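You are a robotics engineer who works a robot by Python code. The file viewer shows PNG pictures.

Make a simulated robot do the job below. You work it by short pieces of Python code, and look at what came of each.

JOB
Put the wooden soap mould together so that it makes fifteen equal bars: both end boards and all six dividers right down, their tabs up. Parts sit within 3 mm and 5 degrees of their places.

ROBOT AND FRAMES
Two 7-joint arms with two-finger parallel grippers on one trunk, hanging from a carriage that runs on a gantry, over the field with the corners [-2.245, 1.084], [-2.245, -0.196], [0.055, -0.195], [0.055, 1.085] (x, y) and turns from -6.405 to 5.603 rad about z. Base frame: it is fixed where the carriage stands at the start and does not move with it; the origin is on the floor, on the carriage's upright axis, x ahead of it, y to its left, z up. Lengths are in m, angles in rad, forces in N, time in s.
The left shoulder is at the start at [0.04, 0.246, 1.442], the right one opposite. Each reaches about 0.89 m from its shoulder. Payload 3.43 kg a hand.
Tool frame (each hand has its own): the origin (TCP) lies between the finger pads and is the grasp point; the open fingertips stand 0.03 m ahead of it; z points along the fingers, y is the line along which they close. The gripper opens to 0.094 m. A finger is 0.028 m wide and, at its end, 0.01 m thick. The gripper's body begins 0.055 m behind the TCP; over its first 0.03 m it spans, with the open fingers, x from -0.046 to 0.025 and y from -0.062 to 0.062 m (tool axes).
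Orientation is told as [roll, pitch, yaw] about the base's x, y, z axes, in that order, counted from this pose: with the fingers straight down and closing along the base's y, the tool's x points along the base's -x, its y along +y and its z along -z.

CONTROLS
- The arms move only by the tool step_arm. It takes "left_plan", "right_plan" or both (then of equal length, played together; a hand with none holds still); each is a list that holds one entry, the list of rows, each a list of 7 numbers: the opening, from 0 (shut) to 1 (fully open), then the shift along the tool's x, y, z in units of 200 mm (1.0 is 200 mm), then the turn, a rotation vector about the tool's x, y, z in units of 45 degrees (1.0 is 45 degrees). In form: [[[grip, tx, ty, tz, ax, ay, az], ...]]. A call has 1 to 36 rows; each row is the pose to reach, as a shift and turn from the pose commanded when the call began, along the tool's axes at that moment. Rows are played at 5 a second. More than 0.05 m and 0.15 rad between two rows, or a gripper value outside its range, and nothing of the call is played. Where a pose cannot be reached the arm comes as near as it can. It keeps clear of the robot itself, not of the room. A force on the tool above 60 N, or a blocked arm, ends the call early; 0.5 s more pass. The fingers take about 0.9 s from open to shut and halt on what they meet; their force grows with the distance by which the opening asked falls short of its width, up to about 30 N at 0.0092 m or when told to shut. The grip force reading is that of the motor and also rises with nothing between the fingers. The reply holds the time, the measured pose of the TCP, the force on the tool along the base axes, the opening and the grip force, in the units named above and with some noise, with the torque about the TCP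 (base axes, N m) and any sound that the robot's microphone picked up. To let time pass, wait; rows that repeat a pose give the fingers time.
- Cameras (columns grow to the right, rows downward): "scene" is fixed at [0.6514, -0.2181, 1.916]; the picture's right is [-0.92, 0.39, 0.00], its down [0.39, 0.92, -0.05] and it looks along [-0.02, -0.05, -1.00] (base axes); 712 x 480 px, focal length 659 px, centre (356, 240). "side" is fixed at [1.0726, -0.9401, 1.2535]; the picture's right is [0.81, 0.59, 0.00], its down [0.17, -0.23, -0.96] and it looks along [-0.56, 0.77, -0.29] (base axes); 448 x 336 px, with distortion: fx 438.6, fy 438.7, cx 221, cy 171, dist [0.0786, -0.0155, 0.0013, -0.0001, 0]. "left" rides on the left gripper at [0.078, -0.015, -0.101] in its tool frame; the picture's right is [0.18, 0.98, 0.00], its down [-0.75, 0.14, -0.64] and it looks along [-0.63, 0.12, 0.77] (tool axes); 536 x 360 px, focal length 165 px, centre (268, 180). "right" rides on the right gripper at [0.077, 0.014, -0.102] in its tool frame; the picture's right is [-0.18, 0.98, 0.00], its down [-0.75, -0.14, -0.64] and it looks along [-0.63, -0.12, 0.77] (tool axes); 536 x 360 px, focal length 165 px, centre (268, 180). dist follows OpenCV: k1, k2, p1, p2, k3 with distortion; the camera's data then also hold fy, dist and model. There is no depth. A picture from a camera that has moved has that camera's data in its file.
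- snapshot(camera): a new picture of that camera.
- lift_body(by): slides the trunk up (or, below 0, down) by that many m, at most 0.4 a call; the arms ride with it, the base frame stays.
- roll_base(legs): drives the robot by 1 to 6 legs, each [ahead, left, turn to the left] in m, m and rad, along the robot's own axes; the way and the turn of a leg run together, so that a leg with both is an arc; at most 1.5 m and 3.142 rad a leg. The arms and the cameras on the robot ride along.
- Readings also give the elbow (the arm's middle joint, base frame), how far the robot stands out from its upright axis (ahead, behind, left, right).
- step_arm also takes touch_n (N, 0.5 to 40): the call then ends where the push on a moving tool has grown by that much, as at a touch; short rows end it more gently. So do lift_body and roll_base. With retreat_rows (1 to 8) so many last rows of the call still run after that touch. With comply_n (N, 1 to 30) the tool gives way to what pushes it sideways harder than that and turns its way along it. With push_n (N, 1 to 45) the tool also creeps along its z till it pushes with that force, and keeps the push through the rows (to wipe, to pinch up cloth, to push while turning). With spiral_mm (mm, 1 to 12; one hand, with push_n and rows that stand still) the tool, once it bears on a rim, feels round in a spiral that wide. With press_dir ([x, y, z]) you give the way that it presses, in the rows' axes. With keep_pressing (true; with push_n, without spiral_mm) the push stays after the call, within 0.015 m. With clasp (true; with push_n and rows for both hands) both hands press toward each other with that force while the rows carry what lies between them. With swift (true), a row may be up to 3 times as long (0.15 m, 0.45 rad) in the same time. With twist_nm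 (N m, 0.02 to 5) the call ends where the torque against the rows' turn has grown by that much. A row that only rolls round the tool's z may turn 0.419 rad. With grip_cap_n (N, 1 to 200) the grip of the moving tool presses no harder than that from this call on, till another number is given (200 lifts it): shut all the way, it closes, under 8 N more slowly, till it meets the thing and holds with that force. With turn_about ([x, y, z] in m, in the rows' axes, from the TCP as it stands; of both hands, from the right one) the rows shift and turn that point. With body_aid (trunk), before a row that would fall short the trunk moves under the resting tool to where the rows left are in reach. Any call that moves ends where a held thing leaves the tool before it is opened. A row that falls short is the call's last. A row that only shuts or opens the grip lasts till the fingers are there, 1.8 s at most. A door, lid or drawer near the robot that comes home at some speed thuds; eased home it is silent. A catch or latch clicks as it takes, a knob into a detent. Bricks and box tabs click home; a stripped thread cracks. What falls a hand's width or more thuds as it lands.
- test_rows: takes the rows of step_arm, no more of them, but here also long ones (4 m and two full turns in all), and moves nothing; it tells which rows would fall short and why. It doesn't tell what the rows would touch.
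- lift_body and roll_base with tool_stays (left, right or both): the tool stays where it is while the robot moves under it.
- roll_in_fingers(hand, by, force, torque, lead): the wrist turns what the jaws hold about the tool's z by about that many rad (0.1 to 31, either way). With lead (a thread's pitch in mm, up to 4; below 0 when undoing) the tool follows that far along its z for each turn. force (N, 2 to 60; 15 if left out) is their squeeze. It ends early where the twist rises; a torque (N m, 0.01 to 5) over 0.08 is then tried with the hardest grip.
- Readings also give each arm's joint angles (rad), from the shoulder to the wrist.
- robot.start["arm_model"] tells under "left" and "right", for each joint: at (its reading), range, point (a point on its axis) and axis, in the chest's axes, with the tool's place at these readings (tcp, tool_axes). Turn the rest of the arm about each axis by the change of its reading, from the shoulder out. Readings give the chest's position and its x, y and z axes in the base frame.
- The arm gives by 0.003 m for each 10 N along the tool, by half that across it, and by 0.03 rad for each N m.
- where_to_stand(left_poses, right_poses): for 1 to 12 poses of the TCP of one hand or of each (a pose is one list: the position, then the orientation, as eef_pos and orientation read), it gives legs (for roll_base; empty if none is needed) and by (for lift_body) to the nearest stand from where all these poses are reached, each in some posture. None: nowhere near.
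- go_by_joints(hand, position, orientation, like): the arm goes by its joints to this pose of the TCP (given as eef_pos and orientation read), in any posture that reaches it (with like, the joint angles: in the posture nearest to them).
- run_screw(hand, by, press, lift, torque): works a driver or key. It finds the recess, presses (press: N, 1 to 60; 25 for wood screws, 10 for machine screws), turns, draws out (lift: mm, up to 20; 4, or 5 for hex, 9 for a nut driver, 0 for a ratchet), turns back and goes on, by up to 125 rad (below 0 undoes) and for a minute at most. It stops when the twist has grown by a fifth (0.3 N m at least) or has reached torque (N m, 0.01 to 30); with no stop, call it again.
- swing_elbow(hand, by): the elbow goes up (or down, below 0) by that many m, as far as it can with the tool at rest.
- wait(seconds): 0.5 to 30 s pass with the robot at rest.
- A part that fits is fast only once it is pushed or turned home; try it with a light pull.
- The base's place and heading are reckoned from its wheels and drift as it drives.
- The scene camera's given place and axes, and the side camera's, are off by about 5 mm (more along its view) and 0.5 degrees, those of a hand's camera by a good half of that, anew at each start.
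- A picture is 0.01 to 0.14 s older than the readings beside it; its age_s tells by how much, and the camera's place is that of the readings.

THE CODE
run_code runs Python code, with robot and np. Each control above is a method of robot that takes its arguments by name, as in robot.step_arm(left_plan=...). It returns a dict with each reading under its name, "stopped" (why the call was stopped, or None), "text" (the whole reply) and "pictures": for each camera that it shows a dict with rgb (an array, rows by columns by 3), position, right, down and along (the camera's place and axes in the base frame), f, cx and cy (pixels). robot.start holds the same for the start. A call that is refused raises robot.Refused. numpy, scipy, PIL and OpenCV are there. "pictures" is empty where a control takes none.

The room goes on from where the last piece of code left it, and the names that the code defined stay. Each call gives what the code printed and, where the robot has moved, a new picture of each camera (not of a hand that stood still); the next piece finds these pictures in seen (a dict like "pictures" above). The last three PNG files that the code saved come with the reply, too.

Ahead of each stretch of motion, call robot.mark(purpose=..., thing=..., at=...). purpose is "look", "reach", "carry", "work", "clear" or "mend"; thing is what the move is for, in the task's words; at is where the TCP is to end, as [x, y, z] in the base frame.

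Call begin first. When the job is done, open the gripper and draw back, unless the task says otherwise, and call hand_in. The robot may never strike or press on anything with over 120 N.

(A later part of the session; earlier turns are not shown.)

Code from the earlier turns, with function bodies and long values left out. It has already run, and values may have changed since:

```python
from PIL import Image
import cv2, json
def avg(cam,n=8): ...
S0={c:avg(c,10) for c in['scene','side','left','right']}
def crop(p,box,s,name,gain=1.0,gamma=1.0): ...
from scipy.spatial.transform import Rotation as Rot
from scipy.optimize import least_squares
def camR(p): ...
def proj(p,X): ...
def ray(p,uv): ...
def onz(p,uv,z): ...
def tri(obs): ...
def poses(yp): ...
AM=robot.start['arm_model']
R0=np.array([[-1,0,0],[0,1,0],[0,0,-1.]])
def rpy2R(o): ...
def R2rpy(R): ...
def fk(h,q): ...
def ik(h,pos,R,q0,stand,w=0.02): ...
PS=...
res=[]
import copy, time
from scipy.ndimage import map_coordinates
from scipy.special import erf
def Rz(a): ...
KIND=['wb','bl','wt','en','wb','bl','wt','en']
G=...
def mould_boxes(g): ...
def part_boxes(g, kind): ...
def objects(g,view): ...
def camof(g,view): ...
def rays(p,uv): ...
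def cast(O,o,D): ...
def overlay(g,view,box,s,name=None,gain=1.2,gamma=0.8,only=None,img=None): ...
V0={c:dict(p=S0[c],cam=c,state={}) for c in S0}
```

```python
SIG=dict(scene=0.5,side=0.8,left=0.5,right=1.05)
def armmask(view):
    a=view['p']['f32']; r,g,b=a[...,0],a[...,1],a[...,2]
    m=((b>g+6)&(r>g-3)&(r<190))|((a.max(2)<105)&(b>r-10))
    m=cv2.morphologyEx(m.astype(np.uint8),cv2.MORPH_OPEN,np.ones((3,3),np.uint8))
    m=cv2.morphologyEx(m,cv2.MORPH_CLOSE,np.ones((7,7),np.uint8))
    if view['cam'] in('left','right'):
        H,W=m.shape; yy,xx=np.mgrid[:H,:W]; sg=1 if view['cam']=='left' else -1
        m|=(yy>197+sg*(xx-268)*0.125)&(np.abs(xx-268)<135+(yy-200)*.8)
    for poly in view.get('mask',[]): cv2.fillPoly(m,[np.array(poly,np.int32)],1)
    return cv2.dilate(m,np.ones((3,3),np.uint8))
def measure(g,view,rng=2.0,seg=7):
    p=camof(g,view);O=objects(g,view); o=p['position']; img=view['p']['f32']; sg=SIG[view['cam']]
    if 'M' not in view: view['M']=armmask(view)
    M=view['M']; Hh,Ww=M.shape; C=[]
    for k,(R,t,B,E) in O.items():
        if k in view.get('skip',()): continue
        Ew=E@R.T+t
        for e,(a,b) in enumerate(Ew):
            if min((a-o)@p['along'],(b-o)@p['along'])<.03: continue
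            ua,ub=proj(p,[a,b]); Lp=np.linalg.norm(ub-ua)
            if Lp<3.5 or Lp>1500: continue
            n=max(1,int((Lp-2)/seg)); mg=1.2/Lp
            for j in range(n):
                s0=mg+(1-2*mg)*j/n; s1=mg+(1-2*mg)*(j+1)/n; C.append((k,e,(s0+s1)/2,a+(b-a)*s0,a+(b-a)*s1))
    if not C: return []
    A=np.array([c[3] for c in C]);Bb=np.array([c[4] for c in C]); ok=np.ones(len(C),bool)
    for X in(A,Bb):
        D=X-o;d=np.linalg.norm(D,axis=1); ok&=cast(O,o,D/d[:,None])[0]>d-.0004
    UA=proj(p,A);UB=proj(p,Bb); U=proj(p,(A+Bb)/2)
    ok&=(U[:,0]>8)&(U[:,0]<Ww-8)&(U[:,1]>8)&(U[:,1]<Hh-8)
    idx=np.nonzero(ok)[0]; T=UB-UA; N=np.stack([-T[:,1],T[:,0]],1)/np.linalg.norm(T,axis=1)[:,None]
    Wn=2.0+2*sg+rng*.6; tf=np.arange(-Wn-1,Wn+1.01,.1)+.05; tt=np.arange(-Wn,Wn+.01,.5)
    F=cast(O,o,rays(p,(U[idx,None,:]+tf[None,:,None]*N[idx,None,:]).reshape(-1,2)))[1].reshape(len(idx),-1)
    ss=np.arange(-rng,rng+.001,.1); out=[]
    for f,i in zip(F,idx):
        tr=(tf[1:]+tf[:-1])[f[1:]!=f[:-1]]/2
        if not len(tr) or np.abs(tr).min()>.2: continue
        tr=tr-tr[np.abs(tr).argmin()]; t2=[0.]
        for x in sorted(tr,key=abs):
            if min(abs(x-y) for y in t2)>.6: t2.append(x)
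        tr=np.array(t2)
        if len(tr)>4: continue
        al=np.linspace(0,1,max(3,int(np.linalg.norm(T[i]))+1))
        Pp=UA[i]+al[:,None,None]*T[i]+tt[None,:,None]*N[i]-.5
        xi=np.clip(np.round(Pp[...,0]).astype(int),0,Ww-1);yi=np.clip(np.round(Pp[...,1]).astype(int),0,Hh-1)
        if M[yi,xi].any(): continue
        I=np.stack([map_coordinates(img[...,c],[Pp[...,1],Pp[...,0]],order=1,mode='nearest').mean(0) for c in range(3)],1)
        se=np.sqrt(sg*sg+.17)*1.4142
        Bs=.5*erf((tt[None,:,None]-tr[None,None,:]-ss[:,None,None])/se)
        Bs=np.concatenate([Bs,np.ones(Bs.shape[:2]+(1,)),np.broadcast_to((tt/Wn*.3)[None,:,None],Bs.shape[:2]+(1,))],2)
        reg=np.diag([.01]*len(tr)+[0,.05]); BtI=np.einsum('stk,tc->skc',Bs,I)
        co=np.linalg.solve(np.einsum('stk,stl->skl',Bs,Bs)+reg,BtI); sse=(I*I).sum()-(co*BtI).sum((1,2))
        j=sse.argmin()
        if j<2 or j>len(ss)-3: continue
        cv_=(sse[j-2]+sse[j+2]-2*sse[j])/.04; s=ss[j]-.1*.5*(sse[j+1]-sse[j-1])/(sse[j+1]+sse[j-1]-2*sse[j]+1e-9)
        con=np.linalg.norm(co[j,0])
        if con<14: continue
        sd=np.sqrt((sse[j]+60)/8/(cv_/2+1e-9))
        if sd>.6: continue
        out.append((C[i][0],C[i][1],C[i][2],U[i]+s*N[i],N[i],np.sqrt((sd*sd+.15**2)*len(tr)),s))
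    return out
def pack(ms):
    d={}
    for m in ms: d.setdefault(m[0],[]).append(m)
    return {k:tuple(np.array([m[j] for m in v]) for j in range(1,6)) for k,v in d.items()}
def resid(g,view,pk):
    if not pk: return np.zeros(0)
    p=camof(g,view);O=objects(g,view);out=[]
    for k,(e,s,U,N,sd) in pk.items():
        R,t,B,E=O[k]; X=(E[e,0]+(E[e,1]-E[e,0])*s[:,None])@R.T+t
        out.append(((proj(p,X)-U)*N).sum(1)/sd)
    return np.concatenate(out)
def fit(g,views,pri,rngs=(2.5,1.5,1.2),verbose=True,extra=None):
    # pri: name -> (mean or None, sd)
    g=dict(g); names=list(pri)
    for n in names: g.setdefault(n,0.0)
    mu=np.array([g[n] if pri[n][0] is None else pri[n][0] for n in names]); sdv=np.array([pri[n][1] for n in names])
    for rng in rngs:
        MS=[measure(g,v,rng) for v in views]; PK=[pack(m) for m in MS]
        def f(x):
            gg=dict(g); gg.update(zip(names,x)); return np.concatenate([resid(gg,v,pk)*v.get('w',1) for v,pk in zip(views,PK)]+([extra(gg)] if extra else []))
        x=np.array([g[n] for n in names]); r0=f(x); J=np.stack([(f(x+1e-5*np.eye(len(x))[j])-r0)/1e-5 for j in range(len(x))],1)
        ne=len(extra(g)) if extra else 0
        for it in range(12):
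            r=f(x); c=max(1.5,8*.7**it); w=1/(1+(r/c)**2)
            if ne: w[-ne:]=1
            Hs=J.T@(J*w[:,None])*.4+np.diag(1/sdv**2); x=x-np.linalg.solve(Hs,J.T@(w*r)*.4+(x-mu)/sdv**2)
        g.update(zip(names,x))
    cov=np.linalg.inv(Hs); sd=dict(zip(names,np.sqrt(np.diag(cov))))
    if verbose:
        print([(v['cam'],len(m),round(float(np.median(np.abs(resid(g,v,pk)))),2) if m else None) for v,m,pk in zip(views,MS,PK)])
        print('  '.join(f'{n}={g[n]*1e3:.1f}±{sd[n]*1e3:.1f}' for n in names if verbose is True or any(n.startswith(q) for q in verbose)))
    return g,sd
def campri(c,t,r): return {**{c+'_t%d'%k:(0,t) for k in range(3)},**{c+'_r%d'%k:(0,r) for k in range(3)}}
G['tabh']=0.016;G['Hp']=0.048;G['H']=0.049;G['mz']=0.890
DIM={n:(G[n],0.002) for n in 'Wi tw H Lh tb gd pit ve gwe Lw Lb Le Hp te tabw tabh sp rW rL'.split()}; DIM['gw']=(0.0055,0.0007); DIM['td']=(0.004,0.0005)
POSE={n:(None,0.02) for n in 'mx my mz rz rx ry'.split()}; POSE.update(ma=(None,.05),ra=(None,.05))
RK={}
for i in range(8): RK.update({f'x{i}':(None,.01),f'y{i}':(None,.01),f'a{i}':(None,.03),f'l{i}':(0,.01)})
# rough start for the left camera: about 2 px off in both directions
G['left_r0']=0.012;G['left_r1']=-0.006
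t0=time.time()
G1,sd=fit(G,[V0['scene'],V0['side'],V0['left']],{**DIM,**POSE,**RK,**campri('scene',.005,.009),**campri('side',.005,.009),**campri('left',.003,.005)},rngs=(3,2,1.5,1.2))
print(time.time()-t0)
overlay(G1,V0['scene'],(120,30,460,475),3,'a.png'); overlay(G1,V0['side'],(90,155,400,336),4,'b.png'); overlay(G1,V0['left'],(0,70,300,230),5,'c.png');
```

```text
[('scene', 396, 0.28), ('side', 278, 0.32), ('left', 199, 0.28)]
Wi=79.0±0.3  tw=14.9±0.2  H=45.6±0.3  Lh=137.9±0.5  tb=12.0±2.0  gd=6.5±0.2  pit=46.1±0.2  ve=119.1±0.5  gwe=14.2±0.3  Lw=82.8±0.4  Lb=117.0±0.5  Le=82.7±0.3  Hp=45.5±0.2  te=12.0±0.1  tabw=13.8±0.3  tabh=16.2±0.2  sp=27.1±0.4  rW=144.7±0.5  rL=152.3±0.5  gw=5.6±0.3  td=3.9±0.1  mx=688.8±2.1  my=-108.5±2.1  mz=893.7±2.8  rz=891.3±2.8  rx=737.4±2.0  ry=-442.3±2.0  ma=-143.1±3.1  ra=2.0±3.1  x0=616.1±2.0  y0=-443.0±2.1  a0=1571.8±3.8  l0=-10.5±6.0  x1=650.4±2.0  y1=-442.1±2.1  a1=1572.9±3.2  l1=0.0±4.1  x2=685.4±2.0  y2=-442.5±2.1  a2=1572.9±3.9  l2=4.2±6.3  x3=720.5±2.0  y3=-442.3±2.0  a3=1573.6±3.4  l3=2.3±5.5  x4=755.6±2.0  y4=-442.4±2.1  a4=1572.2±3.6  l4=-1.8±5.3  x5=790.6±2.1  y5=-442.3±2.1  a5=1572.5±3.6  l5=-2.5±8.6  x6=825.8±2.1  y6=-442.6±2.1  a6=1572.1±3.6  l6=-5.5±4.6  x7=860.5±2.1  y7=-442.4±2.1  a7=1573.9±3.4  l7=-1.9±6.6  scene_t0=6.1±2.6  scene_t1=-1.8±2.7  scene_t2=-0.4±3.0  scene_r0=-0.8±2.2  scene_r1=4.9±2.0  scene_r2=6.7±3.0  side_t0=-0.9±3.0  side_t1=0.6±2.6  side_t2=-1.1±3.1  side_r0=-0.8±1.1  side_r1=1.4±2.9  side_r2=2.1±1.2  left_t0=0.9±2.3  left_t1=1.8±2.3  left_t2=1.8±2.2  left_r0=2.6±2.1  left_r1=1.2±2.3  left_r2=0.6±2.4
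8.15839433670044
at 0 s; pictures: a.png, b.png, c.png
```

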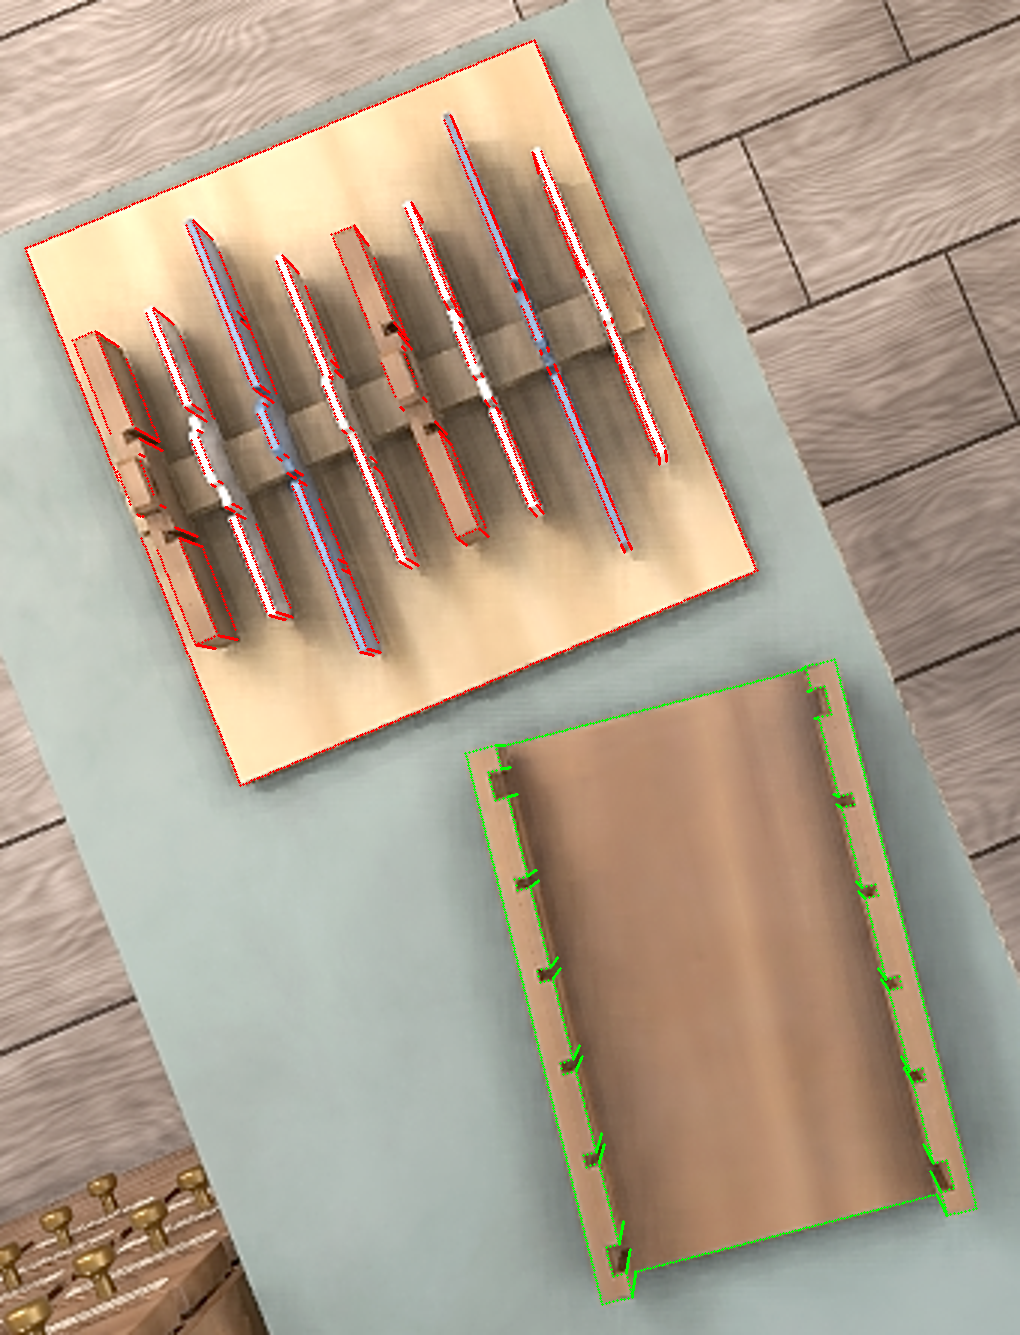

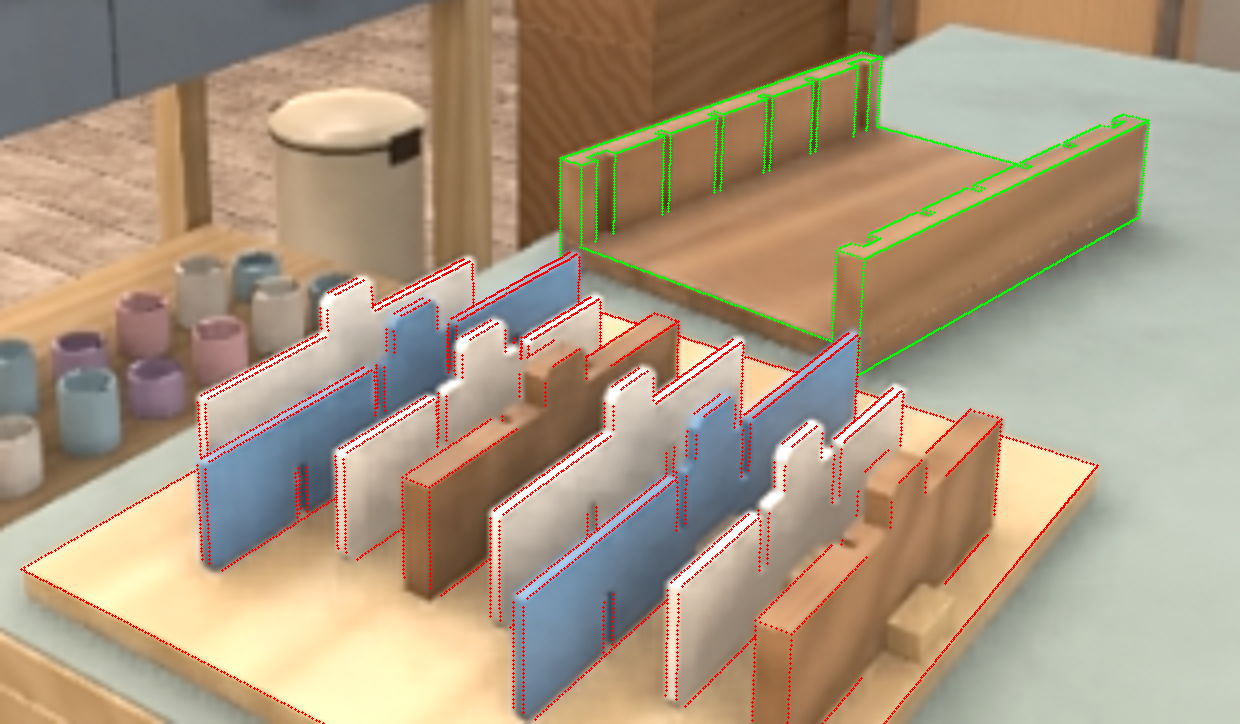

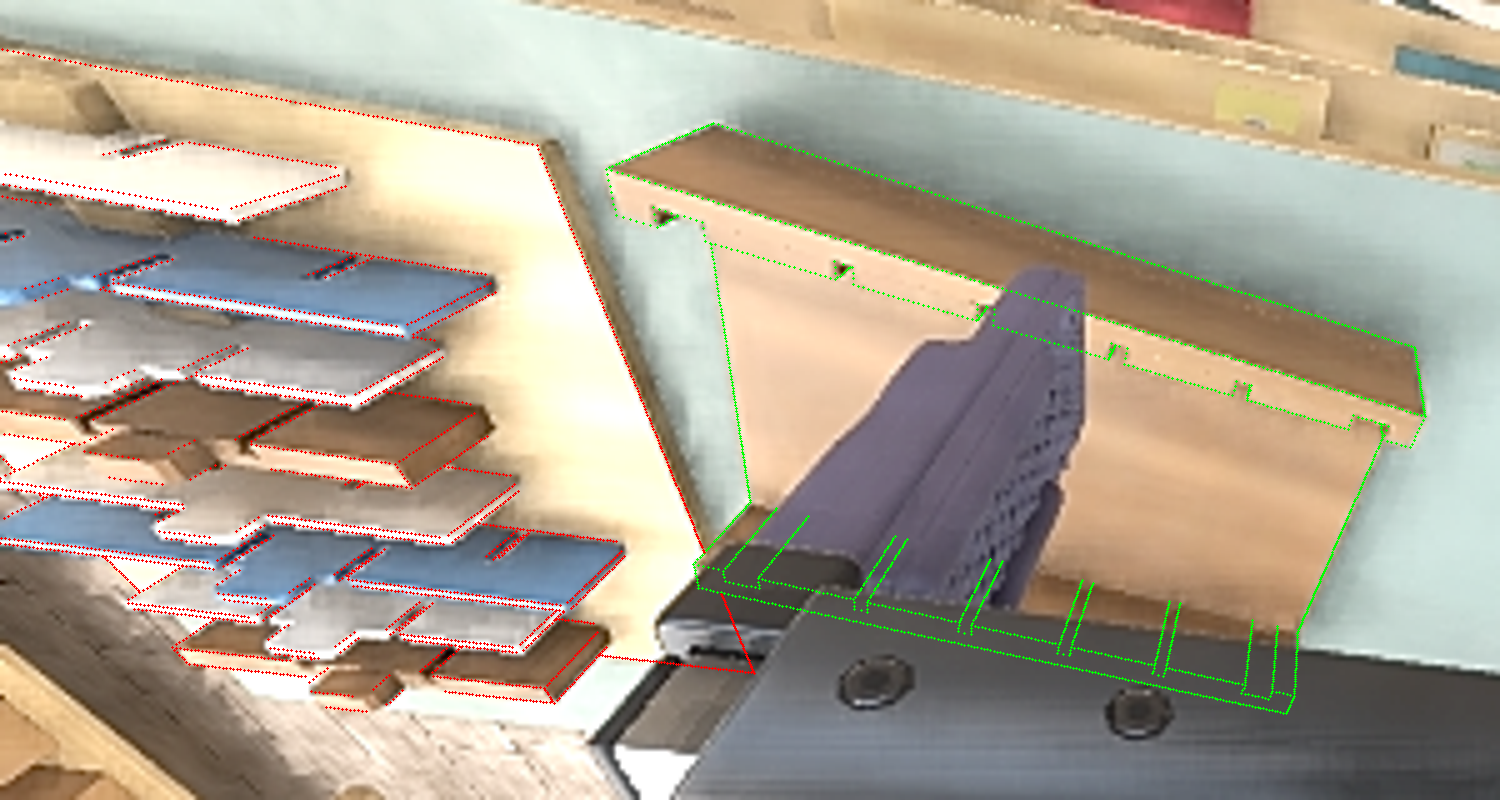

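```python
th=1.1; s_,c_=np.sin(th)/th,(1-np.cos(th))/th
leg=np.linalg.solve([[s_,-c_],[c_,s_]],[0.050,-0.188]); print(leg)
robot.mark(purpose='reach',thing='end board',at=[0.7205,-0.442,0.967])
r=robot.roll_base(legs=[[float(leg[0]),float(leg[1]),th]]); print(r['text']); LAST=r
```

```text
[-0.0585 -0.1961]
time_s: 3.3
left_eef_pos: [0.2905, 0.2939, 1.1092]
left_orientation: [-0.001, 0.001, 1.129]
left_force: [-0.9, 0.7, -1.1]
left_moment: [0.0, -0.01, -0.01]
left_gripper_width: 0.094
left_finger_force: 0.1
left_joint angles: [0.564, -0.22, -0.483, 1.398, 0.208, -2.002, 0.332]
left_elbow: [0.0123, 0.0953, 1.1807]
right_eef_pos: [0.5156, -0.0156, 1.1748]
right_orientation: [-0.001, 0.002, 1.129]
right_force: [-0.2, 0.2, -0.4]
right_moment: [0.01, 0.02, -0.01]
right_gripper_width: 0.0939
right_finger_force: 0.0
right_joint angles: [-0.579, 2.258, 0.272, 2.295, -0.895, 0.164, 2.651]
right_elbow: [0.5903, -0.2352, 1.6087]
trunk travel left (down, up): [-0.595, 0.186]
robot x, y, heading: [0.0562, -0.1893, 1.128]
stands out: [0.586, 0.094, 0.315, 0.587]
chest position: [0.0548, -0.1917, 1.4425]
chest axes: [[0.4273, 0.9041, 0.0], [-0.9041, 0.4273, 0.0], [0.0, 0.0, 1.0]]
at 3 s; pictures: scene, right, left, side
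```

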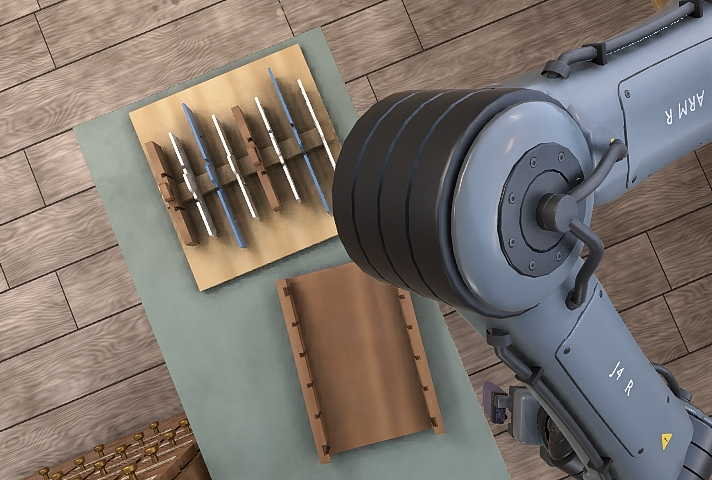

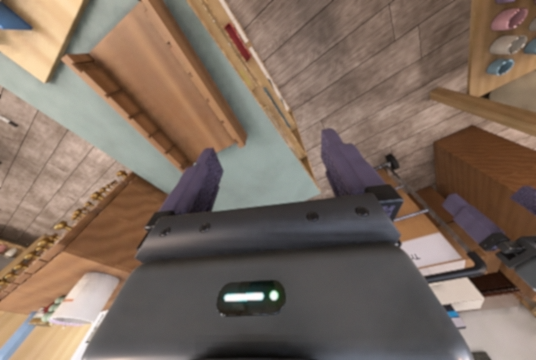

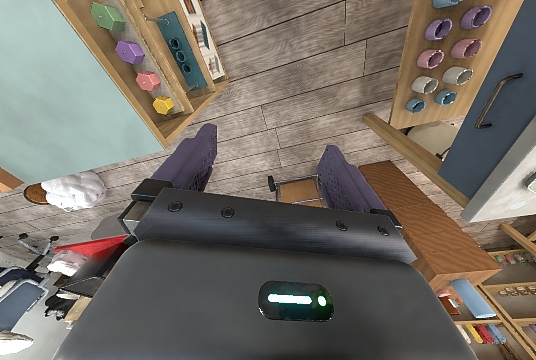

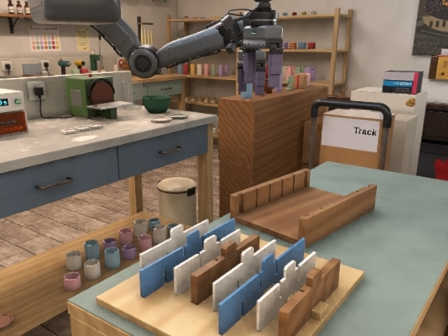

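```python
def avg(cam,n=12):
    ims=[];ps=[];Rs=[]
    for i in range(n):
        p=robot.snapshot(camera=cam)['pictures'][cam]; ims.append(p['rgb'].astype(np.float32)); ps.append(p['position']); Rs.append([p['right'],p['down'],p['along']])
    p=dict(p); p['f32']=np.mean(ims,0); p['rgb']=np.clip(p['f32']+.5,0,255).astype(np.uint8)
    p['position']=np.mean(ps,0); p['right'],p['down'],p['along']=np.mean(Rs,0); p['psd']=(np.std(ps,0),np.std(Rs,0).mean())
    return p
def cam_in_tool(r,p):
    R=rpy2R(r['right_orientation']); return R.T@(p['position']-np.array(r['right_eef_pos'])), camR(p)@R
print(cam_in_tool(robot.start,robot.start['pictures']['right'])); print(cam_in_tool(LAST,LAST['pictures']['right']))
print(repr(LAST['right_orientation']),repr(LAST['pictures']['right']['position']))
p=avg('right',16); print(p['psd'],p['position'])
V1=dict(p=p,cam='right',state={})
overlay(G1,V1,(0,0,300,200),4,'a.png');
```

```text
(array([ 0.0773,  0.0137, -0.1021]), array([[-0.1828,  0.9832,  0.0006],
       [-0.7542, -0.1398, -0.6416],
       [-0.6307, -0.1177,  0.767 ]]))
Traceback (most recent call last):
  File "code10", line 11, in <module>
    print(cam_in_tool(robot.start,robot.start['pictures']['right'])); print(cam_in_tool(LAST,LAST['pictures']['right']))
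                                                                                             ~~~~~~~~~~~~~~~~^^^^^^^^^
KeyError: 'right'
at 3 s; pictures: none, as the robot has not moved
```

```python
p=avg('right',16); print(p['psd'],p['position']); print(cam_in_tool(LAST,p))
print([repr(robot.snapshot(camera='right')['pictures']['right']['position']) for i in range(3)])
V1=dict(p=p,cam='right',state={})
overlay(G1,V1,(0,0,300,200),4,'a.png');
```

```text
(array([0., 0., 0.]), np.float64(1.0487849015176447e-16)) [ 0.4678 -0.0808  1.2758]
(array([ 0.0796,  0.0152, -0.1009]), array([[-0.1845,  0.9828, -0.002 ],
       [-0.752 , -0.1425, -0.6436],
       [-0.6329, -0.1172,  0.7653]]))
['array([ 0.4678, -0.0808,  1.2758])', 'array([ 0.4678, -0.0808,  1.2758])', 'array([ 0.4678, -0.0808,  1.2758])']
at 3 s; pictures: a.png
```

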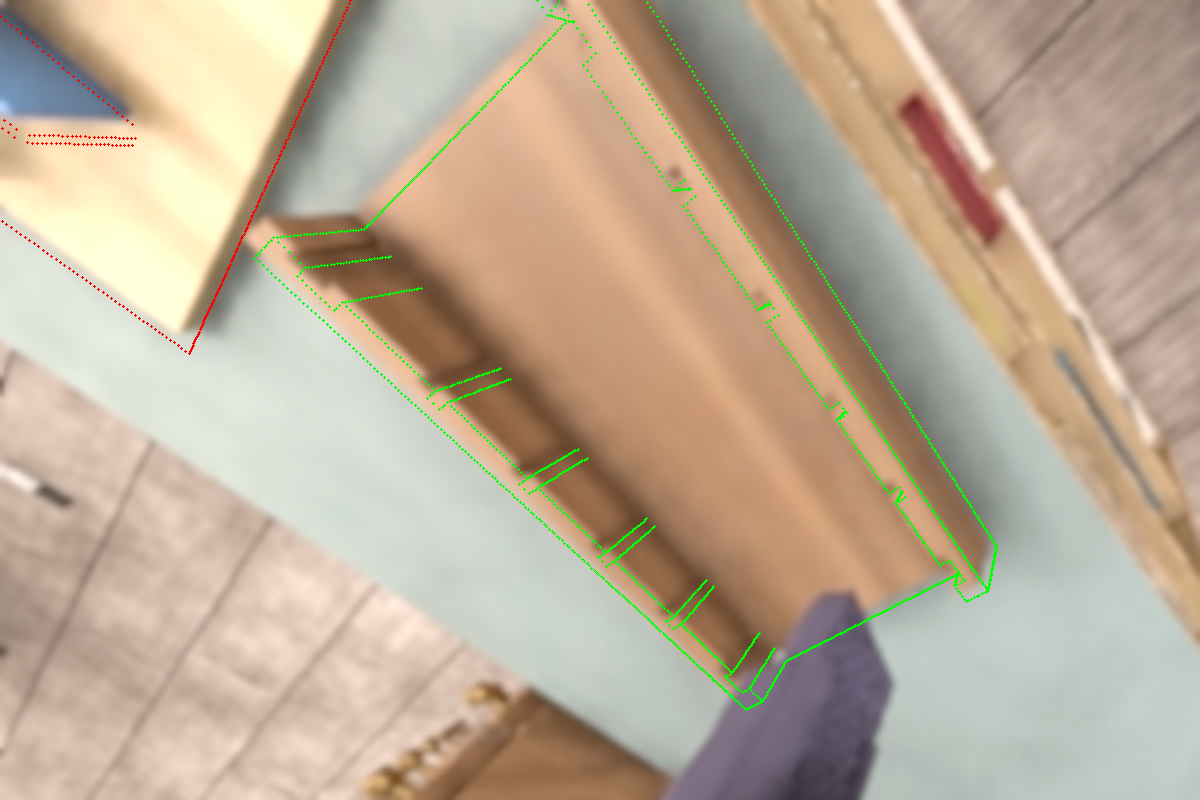

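```python
for i in range(4):
    r=robot.wait(seconds=0.5); p=robot.snapshot(camera='right')['pictures']['right']
    print(r['right_eef_pos'],r['right_orientation'],r['right_force'],r['right_moment'],r['robot x, y, heading'],p['position'],p['right'],cam_in_tool(r,p)[0])
LAST=r
```

```text
[0.5156, -0.0155, 1.1748] [-0.001, 0.002, 1.129] [-0.3, -0.1, 0.3] [0.04, 0.03, -0.02] [0.0563, -0.1894, 1.128] [ 0.4678 -0.0808  1.2758] [-0.8098  0.5868  0.0009] [ 0.0797  0.0152 -0.1009]
[0.5156, -0.0155, 1.1748] [-0.001, 0.002, 1.129] [0.1, -0.8, 0.7] [0.04, 0.01, 0.0] [0.0563, -0.1894, 1.128] [ 0.4678 -0.0808  1.2758] [-0.8098  0.5868  0.0009] [ 0.0797  0.0152 -0.1009]
[0.5156, -0.0155, 1.1748] [-0.001, 0.002, 1.129] [0.5, -0.7, 0.1] [-0.03, -0.02, 0.0] [0.0563, -0.1894, 1.128] [ 0.4678 -0.0808  1.2758] [-0.8098  0.5867  0.0009] [ 0.0797  0.0152 -0.1009]
[0.5156, -0.0155, 1.1748] [-0.001, 0.002, 1.129] [-0.7, -0.1, 0.2] [-0.03, 0.0, 0.0] [0.0563, -0.1894, 1.128] [ 0.4678 -0.0808  1.2758] [-0.8098  0.5867  0.0008] [ 0.0797  0.0152 -0.1009]
at 5 s; pictures: scene, side
```

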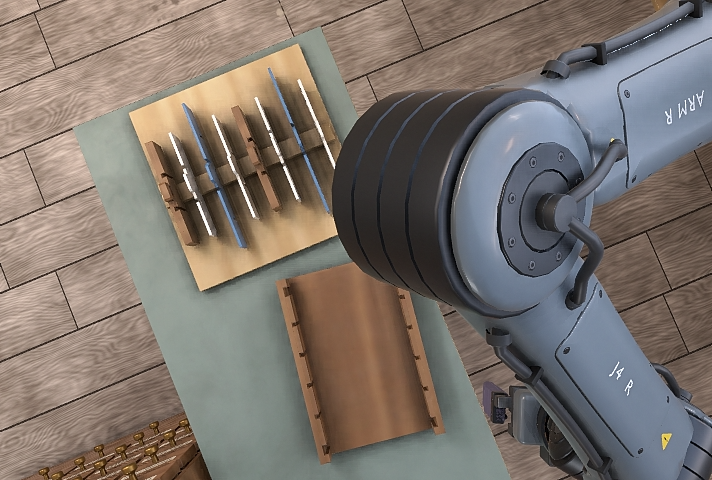

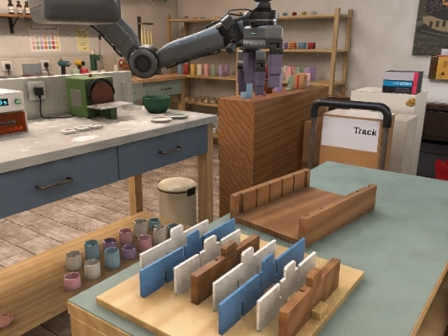

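```python
ps=robot.start['pictures']['right']
Rt0=np.array(AM['right']['tool_axes']).T; u,_,vt=np.linalg.svd(Rt0); Rt0=u@vt
CT_R=camR(ps)@Rt0; CT_t=Rt0.T@(ps['position']-np.array([0.3547,-0.3419,1.1740]))
def toolof(p):
    R=camR(p).T@CT_R; return R,np.array(p['position'])-R@CT_t
def tool(): return toolof(robot.snapshot(camera='right')['pictures']['right'])
R,t=tool(); print(CT_t,t,R2rpy(R))
pl=dict(position=np.array([.0786,-.0154,-.102]),**dict(zip(('right','down','along'),camR(S0['left'])@R0)),f=164.7,cx=268,cy=180)
for uv in[(467,260),(420,255),(380,312),(338,316),(205,475),(905,340),(945,343),(995,417),(1020,423),(1140,598)]:
    o,d=ray(pl,(100+uv[0]/4,60+uv[1]/4)); print(uv,o+d*(0.014-o[0])/d[0])
_camof=camof
def camof(g,view):
    q=_camof(g,view)
    if view['cam']!='right':
        Rd=Rz(g.get('dth',0)); c=np.array([.7,-.25,0]); q['position']=Rd@(q['position']-c)+c+[g.get('dx',0),g.get('dy',0),0]
        q['right'],q['down'],q['along']=(np.array([q['right'],q['down'],q['along']])@Rd.T)
    return q
def shiftall(g,dx,dy,dth):
    g=dict(g); c=np.array([.7,-.25]); R=Rz(dth)[:2,:2]
    for a,b,k in[('mx','my','ma'),('rx','ry','ra')]+[(f'x{i}',f'y{i}',f'a{i}') for i in range(8)]:
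        g[a],g[b]=R@(np.array([g[a],g[b]])-c)+c+[dx,dy]; g[k]+=dth
    d=R@np.array([g.get('dx',0),g.get('dy',0)]); g['dx'],g['dy']=d+[dx,dy]; g['dth']=g.get('dth',0)+dth
    return g
def score(g,v,rng=2.0):
    ms=measure(g,v,rng); return sum(np.exp(-m[6]**2/1.0) for m in ms)
best=max(((score(shiftall(G1,dx,dy,dt),V1),dx,dy,dt) for dx in np.arange(-.006,.0121,.003) for dy in np.arange(-.015,.0031,.003) for dt in(-.015,0,.015)))
print(best); G2=shiftall(G1,*best[1:])
DRIFT=dict(dx=(0,.015),dy=(0,.015),dth=(0,.03))
CAMS={**campri('scene',.005,.009),**campri('side',.005,.009),**campri('left',.003,.005),**campri('right',.003,.005)}
VIEWS=[V0['scene'],V0['side'],V0['left'],V1]
G2,sd=fit(G2,VIEWS,{**DIM,**POSE,**RK,**CAMS,**DRIFT},rngs=(3,2,1.5),verbose=('m','r','d','x3','y3','a3','H'))
overlay(G2,V1,(0,0,300,200),4,'a.png');
```

```text
[ 0.077   0.0136 -0.1018] [ 0.513  -0.0169  1.1741] [ 0.0011 -0.0013  1.1282]
(467, 260) [ 0.014  -0.0501  0.0429]
(420, 255) [ 0.014  -0.0599  0.0412]
(380, 312) [ 0.014  -0.0592  0.0134]
(338, 316) [ 0.014  -0.0654  0.0094]
(205, 475) [ 0.014  -0.065  -0.0361]
(905, 340) [0.014  0.0538 0.0414]
(945, 343) [0.014  0.0649 0.0437]
(995, 417) [0.014  0.0653 0.0118]
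(1020, 423) [0.014  0.0706 0.0111]
(1140, 598) [ 0.014   0.07   -0.0359]
(np.float64(82.91447440102965), np.float64(-0.003), np.float64(-0.006000000000000002), 0)
[('scene', 398, 0.28), ('side', 273, 0.33), ('left', 196, 0.28), ('right', 126, 0.44)]
H=45.4±0.3  Hp=45.6±0.2  rW=144.7±0.5  rL=152.3±0.5  mx=688.9±2.4  my=-113.9±2.4  mz=893.1±2.4  rz=890.4±2.4  rx=734.4±2.5  ry=-448.2±2.5  ma=-152.3±4.3  ra=-7.0±4.3  x3=717.5±2.5  y3=-448.0±2.5  a3=1564.6±4.6  right_t0=0.1±2.3  right_t1=0.9±2.2  right_t2=-0.9±2.1  right_r0=0.3±2.8  right_r1=0.5±3.0  right_r2=4.0±3.3  dx=-1.0±3.2  dy=-4.6±3.3  dth=-9.3±5.3
at 5 s; pictures: a.png
```

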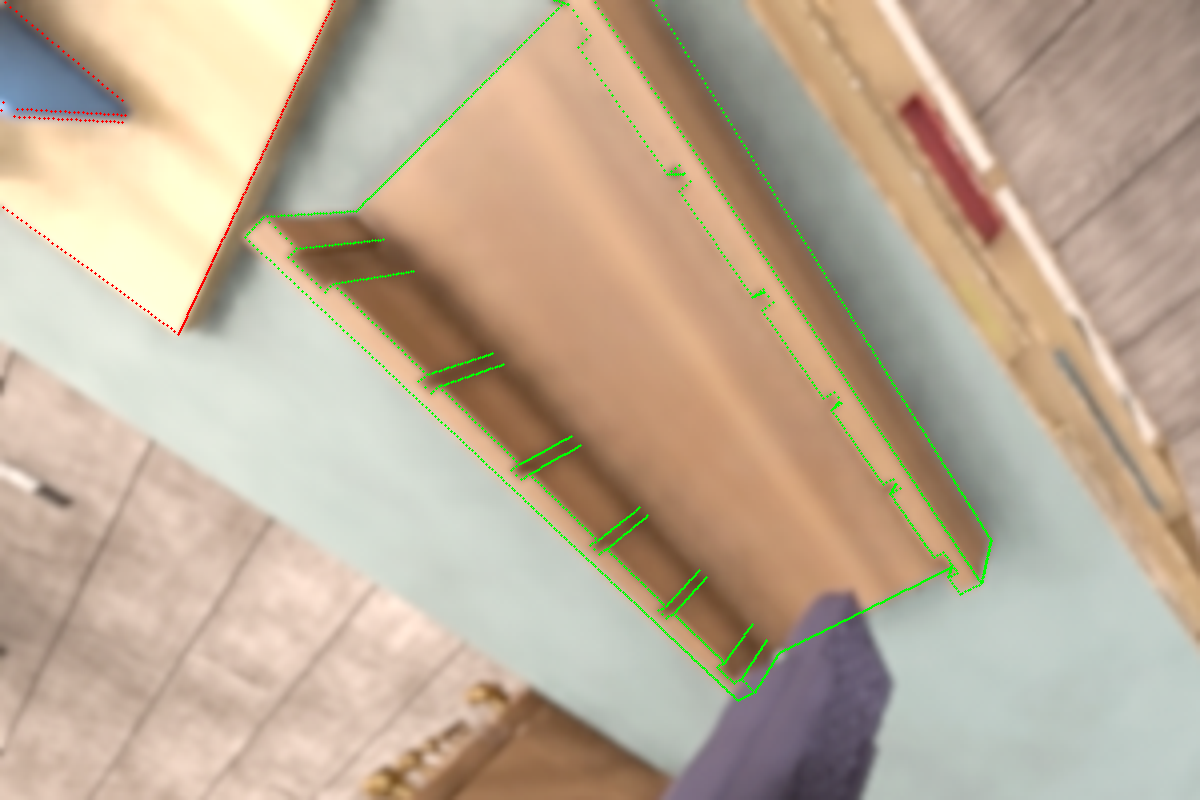

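```python
from scipy.interpolate import PchipInterpolator
GRIP=[1.0]
def rows_to(R0_,t0_,poses,grips):
    return [[float(np.clip(g,0,1))]+[float(x) for x in R0_.T@(t-t0_)/.2]+[float(x) for x in Rot.from_matrix(R0_.T@R).as_rotvec()/(np.pi/4)] for (R,t),g in zip(poses,grips)]
def ease(n,k=.3):
    u=(np.arange(n)+.5)/n; v=np.sin(np.pi/2*np.minimum(1,np.minimum(u,1-u)/k)); return np.cumsum(v)/v.sum()
def path(pos,Rend,via=(),grip=None,vmax=.04,wmax=.13,rotwin=(0,1),gripwin=(0,.8),nmin=2,start=None):
    R,t=start or tool(); pts=np.array([t]+list(via)+[pos],float)
    if len(pts)>2:   # Bezier through the control points
        u=np.linspace(0,1,200)[:,None,None]; c=np.repeat(pts[None],200,0)
        while c.shape[1]>1: c=c[:,:-1]*(1-u)+c[:,1:]*u
        c=c[:,0]
    else: c=np.linspace(pts[0],pts[1],200)
    d=np.r_[0,np.cumsum(np.linalg.norm(np.diff(c,axis=0),axis=1)+1e-9)]; rv=Rot.from_matrix(R.T@Rend).as_rotvec()
    g1=GRIP[0] if grip is None else grip
    def sm(s,w):
        x=np.clip((s-w[0])/(w[1]-w[0]),0,1); return x if w==(0,1) else .5*x+.5*x*x*(3-2*x)
    for n in range(nmin,37):
        s=ease(n); P_=np.stack([np.interp(s*d[-1],d,c[:,k]) for k in range(3)],1); a=sm(s,rotwin)
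        if np.linalg.norm(np.diff(np.r_[[t],P_],axis=0),axis=1).max()<=vmax and np.diff(np.r_[0,a]).max()*np.linalg.norm(rv)<=wmax: break
    poses=[(R@Rot.from_rotvec(rv*x).as_matrix(),p) for x,p in zip(a,P_)]
    return rows_to(R,t,poses,GRIP[0]+(g1-GRIP[0])*sm(s,gripwin)),P_
def play(rows,**kw):
    global LAST
    r=robot.step_arm(right_plan=[rows],**kw); LAST=r; GRIP[0]=rows[-1][0]; R,t=tool()
    print('rows',len(rows),'stop',r['stopped'],'| tool',t,R2rpy(R),'| F',r['right_force'],'M',r['right_moment'],'w',r['right_gripper_width'],'gf',r['right_finger_force'],'t',r['time_s'])
    ex=[l for l in r['text'].split('\n') if not l.startswith(('left_','right_','time_s','trunk travel','robot x','stands out','chest'))]
    if ex: print(ex)
    return r
def Y(a): return rpy2R([0,0,a])
rows,P_=path([G2['x3'],G2['y3'],1.02],Y(G2['a3']),via=[[0.69,-0.39,1.12]],grip=0.3)
print(len(rows)); print(robot.test_rows(right_plan=[rows])['text'])
```

```text
17
every row is in reach
at 5 s; pictures: scene, side
```

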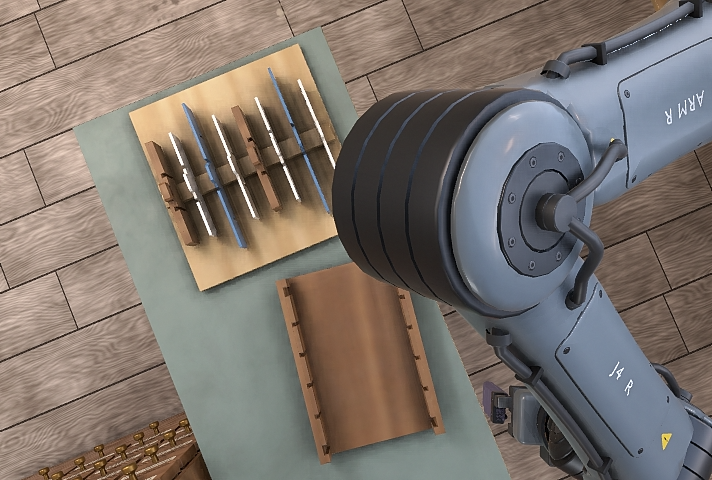

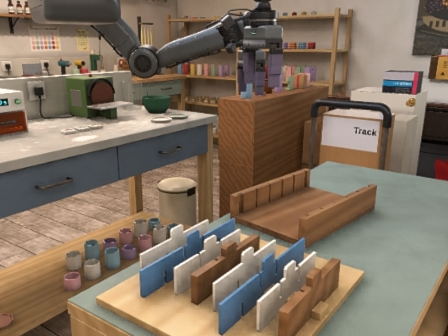

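```python
robot.mark(purpose='reach',thing='end board',at=[float(G2['x3']),float(G2['y3']),0.953])
r=play(rows); print(r['right_joint angles'],r['right_elbow'],r['chest position'])
STATE={}
def view(cam='right',n=12,**kw):
    v=dict(p=avg(cam,n),cam=cam,state=dict(STATE),tool=tool(),**kw); return v
V2=view()
overlay(G2,V2,(100,0,440,220),4,'a.png');
```

```text
rows 17 stop None | tool [ 0.7194 -0.4469  1.0197] [0.0021 0.0039 1.5634] | F [-0.2, -0.3, 0.8] M [-0.03, -0.04, -0.01] w 0.0278 gf 0.0 t 9.2
["right joints allow a turn about the tool's z of: [2.094, -4.538]"]
[0.187, 1.965, -1.614, 1.651, -0.159, 0.309, 1.072] [0.577, -0.4151, 1.5416] [0.0549, -0.1918, 1.4425]
at 9 s; pictures: scene, right, side, a.png
```

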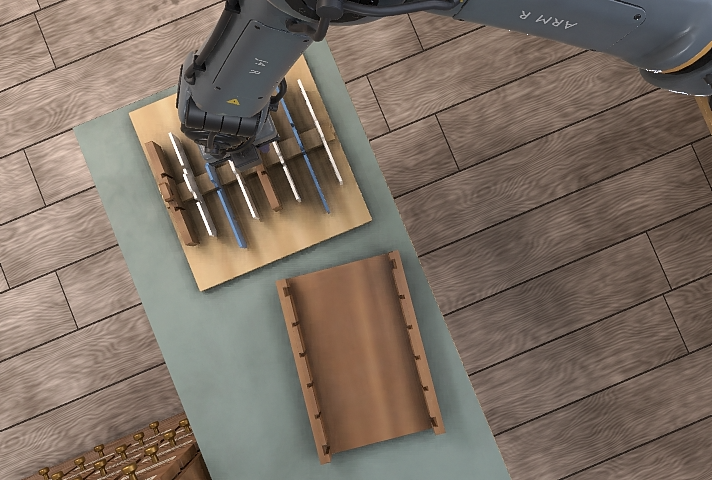

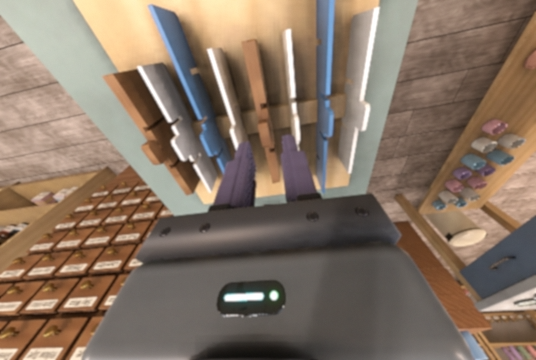

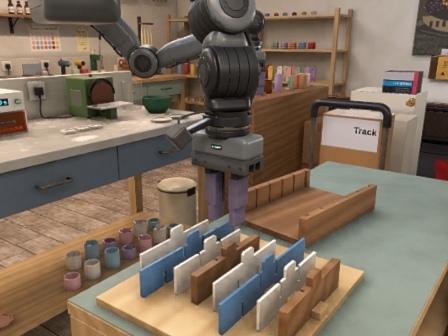

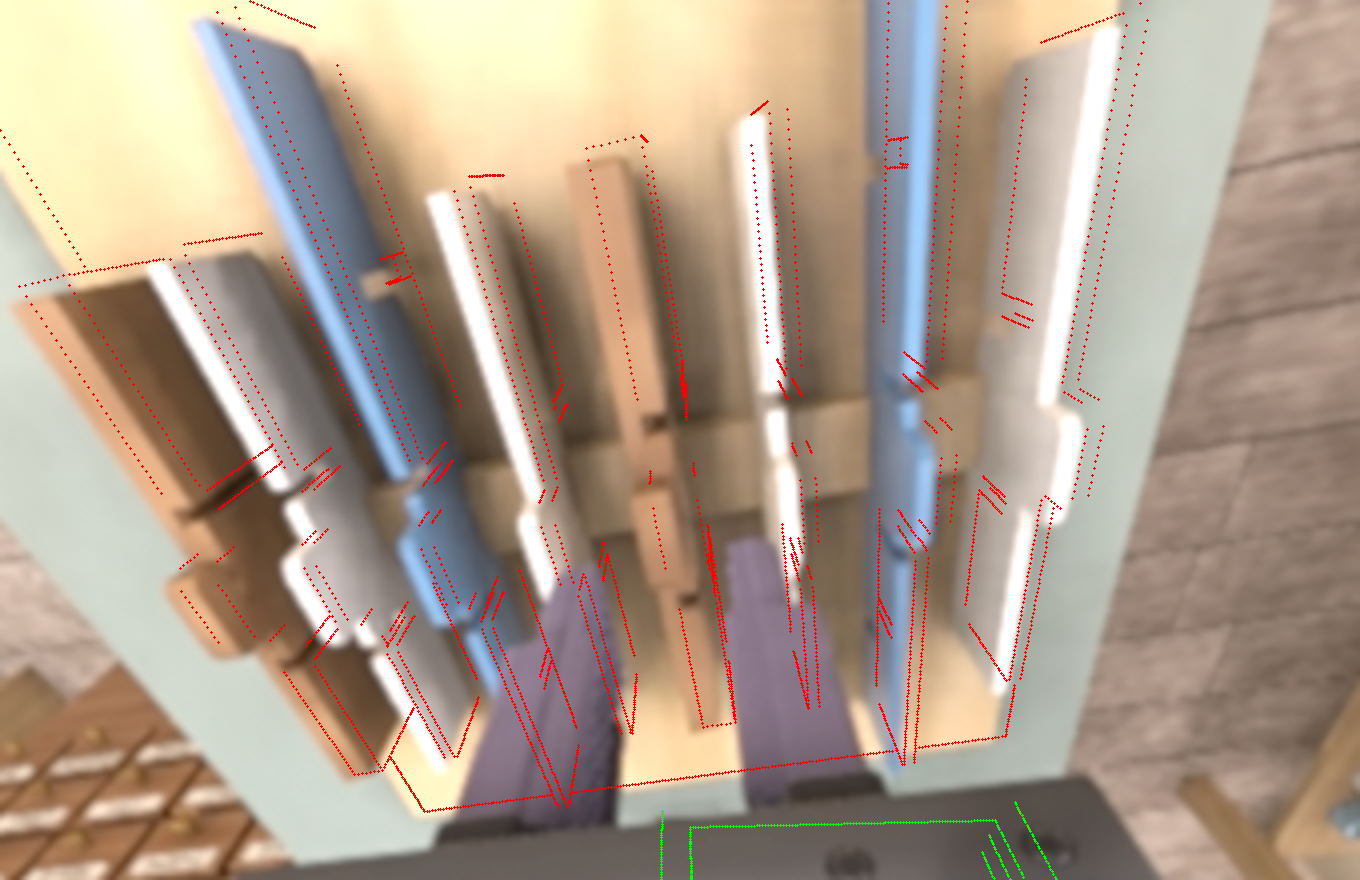

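```python
best=max(((score(shiftall(G2,dx,dy,dt),V2),dx,dy,dt) for dx in np.arange(.002,.0071,.001) for dy in np.arange(0,.0061,.0015) for dt in(-.01,0,.01)))
print(best); G3=shiftall(G2,*best[1:])
G3,sd=fit(G3,[V0['scene'],V0['side'],V0['left'],V2],{**DIM,**POSE,**RK,**CAMS,**DRIFT},rngs=(3,2,1.5),verbose=('m','r','d','x3','y3','a3','H'))
overlay(G3,V1,(0,0,300,200),4,'b.png');
VIEWS=[V0['scene'],V0['side'],V0['left'],V1,V2]
G3,sd=fit(G3,VIEWS,{**DIM,**POSE,**RK,**CAMS,**DRIFT},rngs=(4,3,2,1.5))
overlay(G3,V2,(100,0,440,220),4,'a.png');overlay(G3,V1,(0,0,300,200),4,'c.png');
```

```text
(np.float64(187.89893475092896), np.float64(0.003), np.float64(0.0015), 0.01)
[('scene', 397, 0.35), ('side', 272, 0.34), ('left', 203, 0.26), ('right', 261, 0.45)]
H=45.5±0.3  Hp=45.4±0.2  rW=144.8±0.5  rL=152.4±0.5  mx=693.7±2.8  my=-111.9±2.6  mz=893.2±2.3  rz=890.7±2.2  rx=739.9±2.3  ry=-446.2±2.3  ma=-150.6±4.5  ra=-5.5±4.5  x3=723.2±2.3  y3=-446.3±2.3  a3=1565.8±4.6  right_t0=0.5±2.2  right_t1=0.2±2.1  right_t2=-0.6±2.0  right_r0=1.5±1.6  right_r1=1.8±3.0  right_r2=4.9±3.5  dx=3.5±3.3  dy=-2.6±3.3  dth=-7.6±5.4
[('scene', 401, 0.33), ('side', 272, 0.39), ('left', 199, 0.24), ('right', 126, 0.4), ('right', 261, 0.49)]
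Wi=79.2±0.2  tw=14.8±0.1  H=45.4±0.3  Lh=138.0±0.3  tb=12.0±2.0  gd=6.3±0.2  pit=46.1±0.2  ve=119.1±0.3  gwe=14.0±0.3  Lw=83.2±0.3  Lb=116.7±0.4  Le=82.5±0.2  Hp=45.4±0.2  te=12.1±0.1  tabw=13.8±0.2  tabh=16.4±0.2  sp=26.8±0.3  rW=144.8±0.3  rL=152.3±0.3  gw=5.5±0.3  td=4.3±0.1  mx=689.8±1.6  my=-109.6±1.8  mz=893.1±2.0  rz=890.6±1.9  rx=738.8±1.8  ry=-443.6±1.9  ma=-142.5±2.1  ra=3.1±2.0  x0=616.3±1.9  y0=-444.0±2.1  a0=1573.4±2.2  l0=15.9±3.6  x1=651.9±1.9  y1=-443.7±2.0  a1=1573.9±2.1  l1=-3.2±3.4  x2=687.2±1.9  y2=-443.6±2.0  a2=1572.1±2.6  l2=-8.7±5.4  x3=722.2±1.8  y3=-443.9±1.9  a3=1574.3±2.4  l3=-3.4±4.7  x4=757.3±1.8  y4=-443.7±1.9  a4=1574.1±2.5  l4=-8.2±5.0  x5=792.1±1.8  y5=-443.6±1.8  a5=1573.3±2.6  l5=-3.8±8.2  x6=827.5±1.7  y6=-443.5±1.8  a6=1574.2±2.5  l6=-7.7±4.3  x7=861.8±1.7  y7=-443.2±1.7  a7=1572.9±2.4  l7=-0.9±5.5  scene_t0=6.9±2.7  scene_t1=-2.8±2.9  scene_t2=-0.3±2.2  scene_r0=-0.5±2.1  scene_r1=6.1±1.8  scene_r2=6.9±3.2  side_t0=-1.2±3.5  side_t1=1.4±2.0  side_t2=-2.1±2.7  side_r0=-0.7±1.0  side_r1=1.6±3.1  side_r2=2.5±1.2  left_t0=0.4±2.4  left_t1=1.7±2.2  left_t2=2.0±2.1  left_r0=1.6±2.1  left_r1=1.3±2.3  left_r2=0.7±2.6  right_t0=1.5±2.0  right_t1=1.8±2.0  right_t2=0.8±1.8  right_r0=1.6±1.4  right_r1=-3.5±1.4  right_r2=12.3±1.5  dx=1.0±2.9  dy=-0.4±2.9  dth=0.8±3.7
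at 9 s; pictures: b.png, a.png, c.png
```

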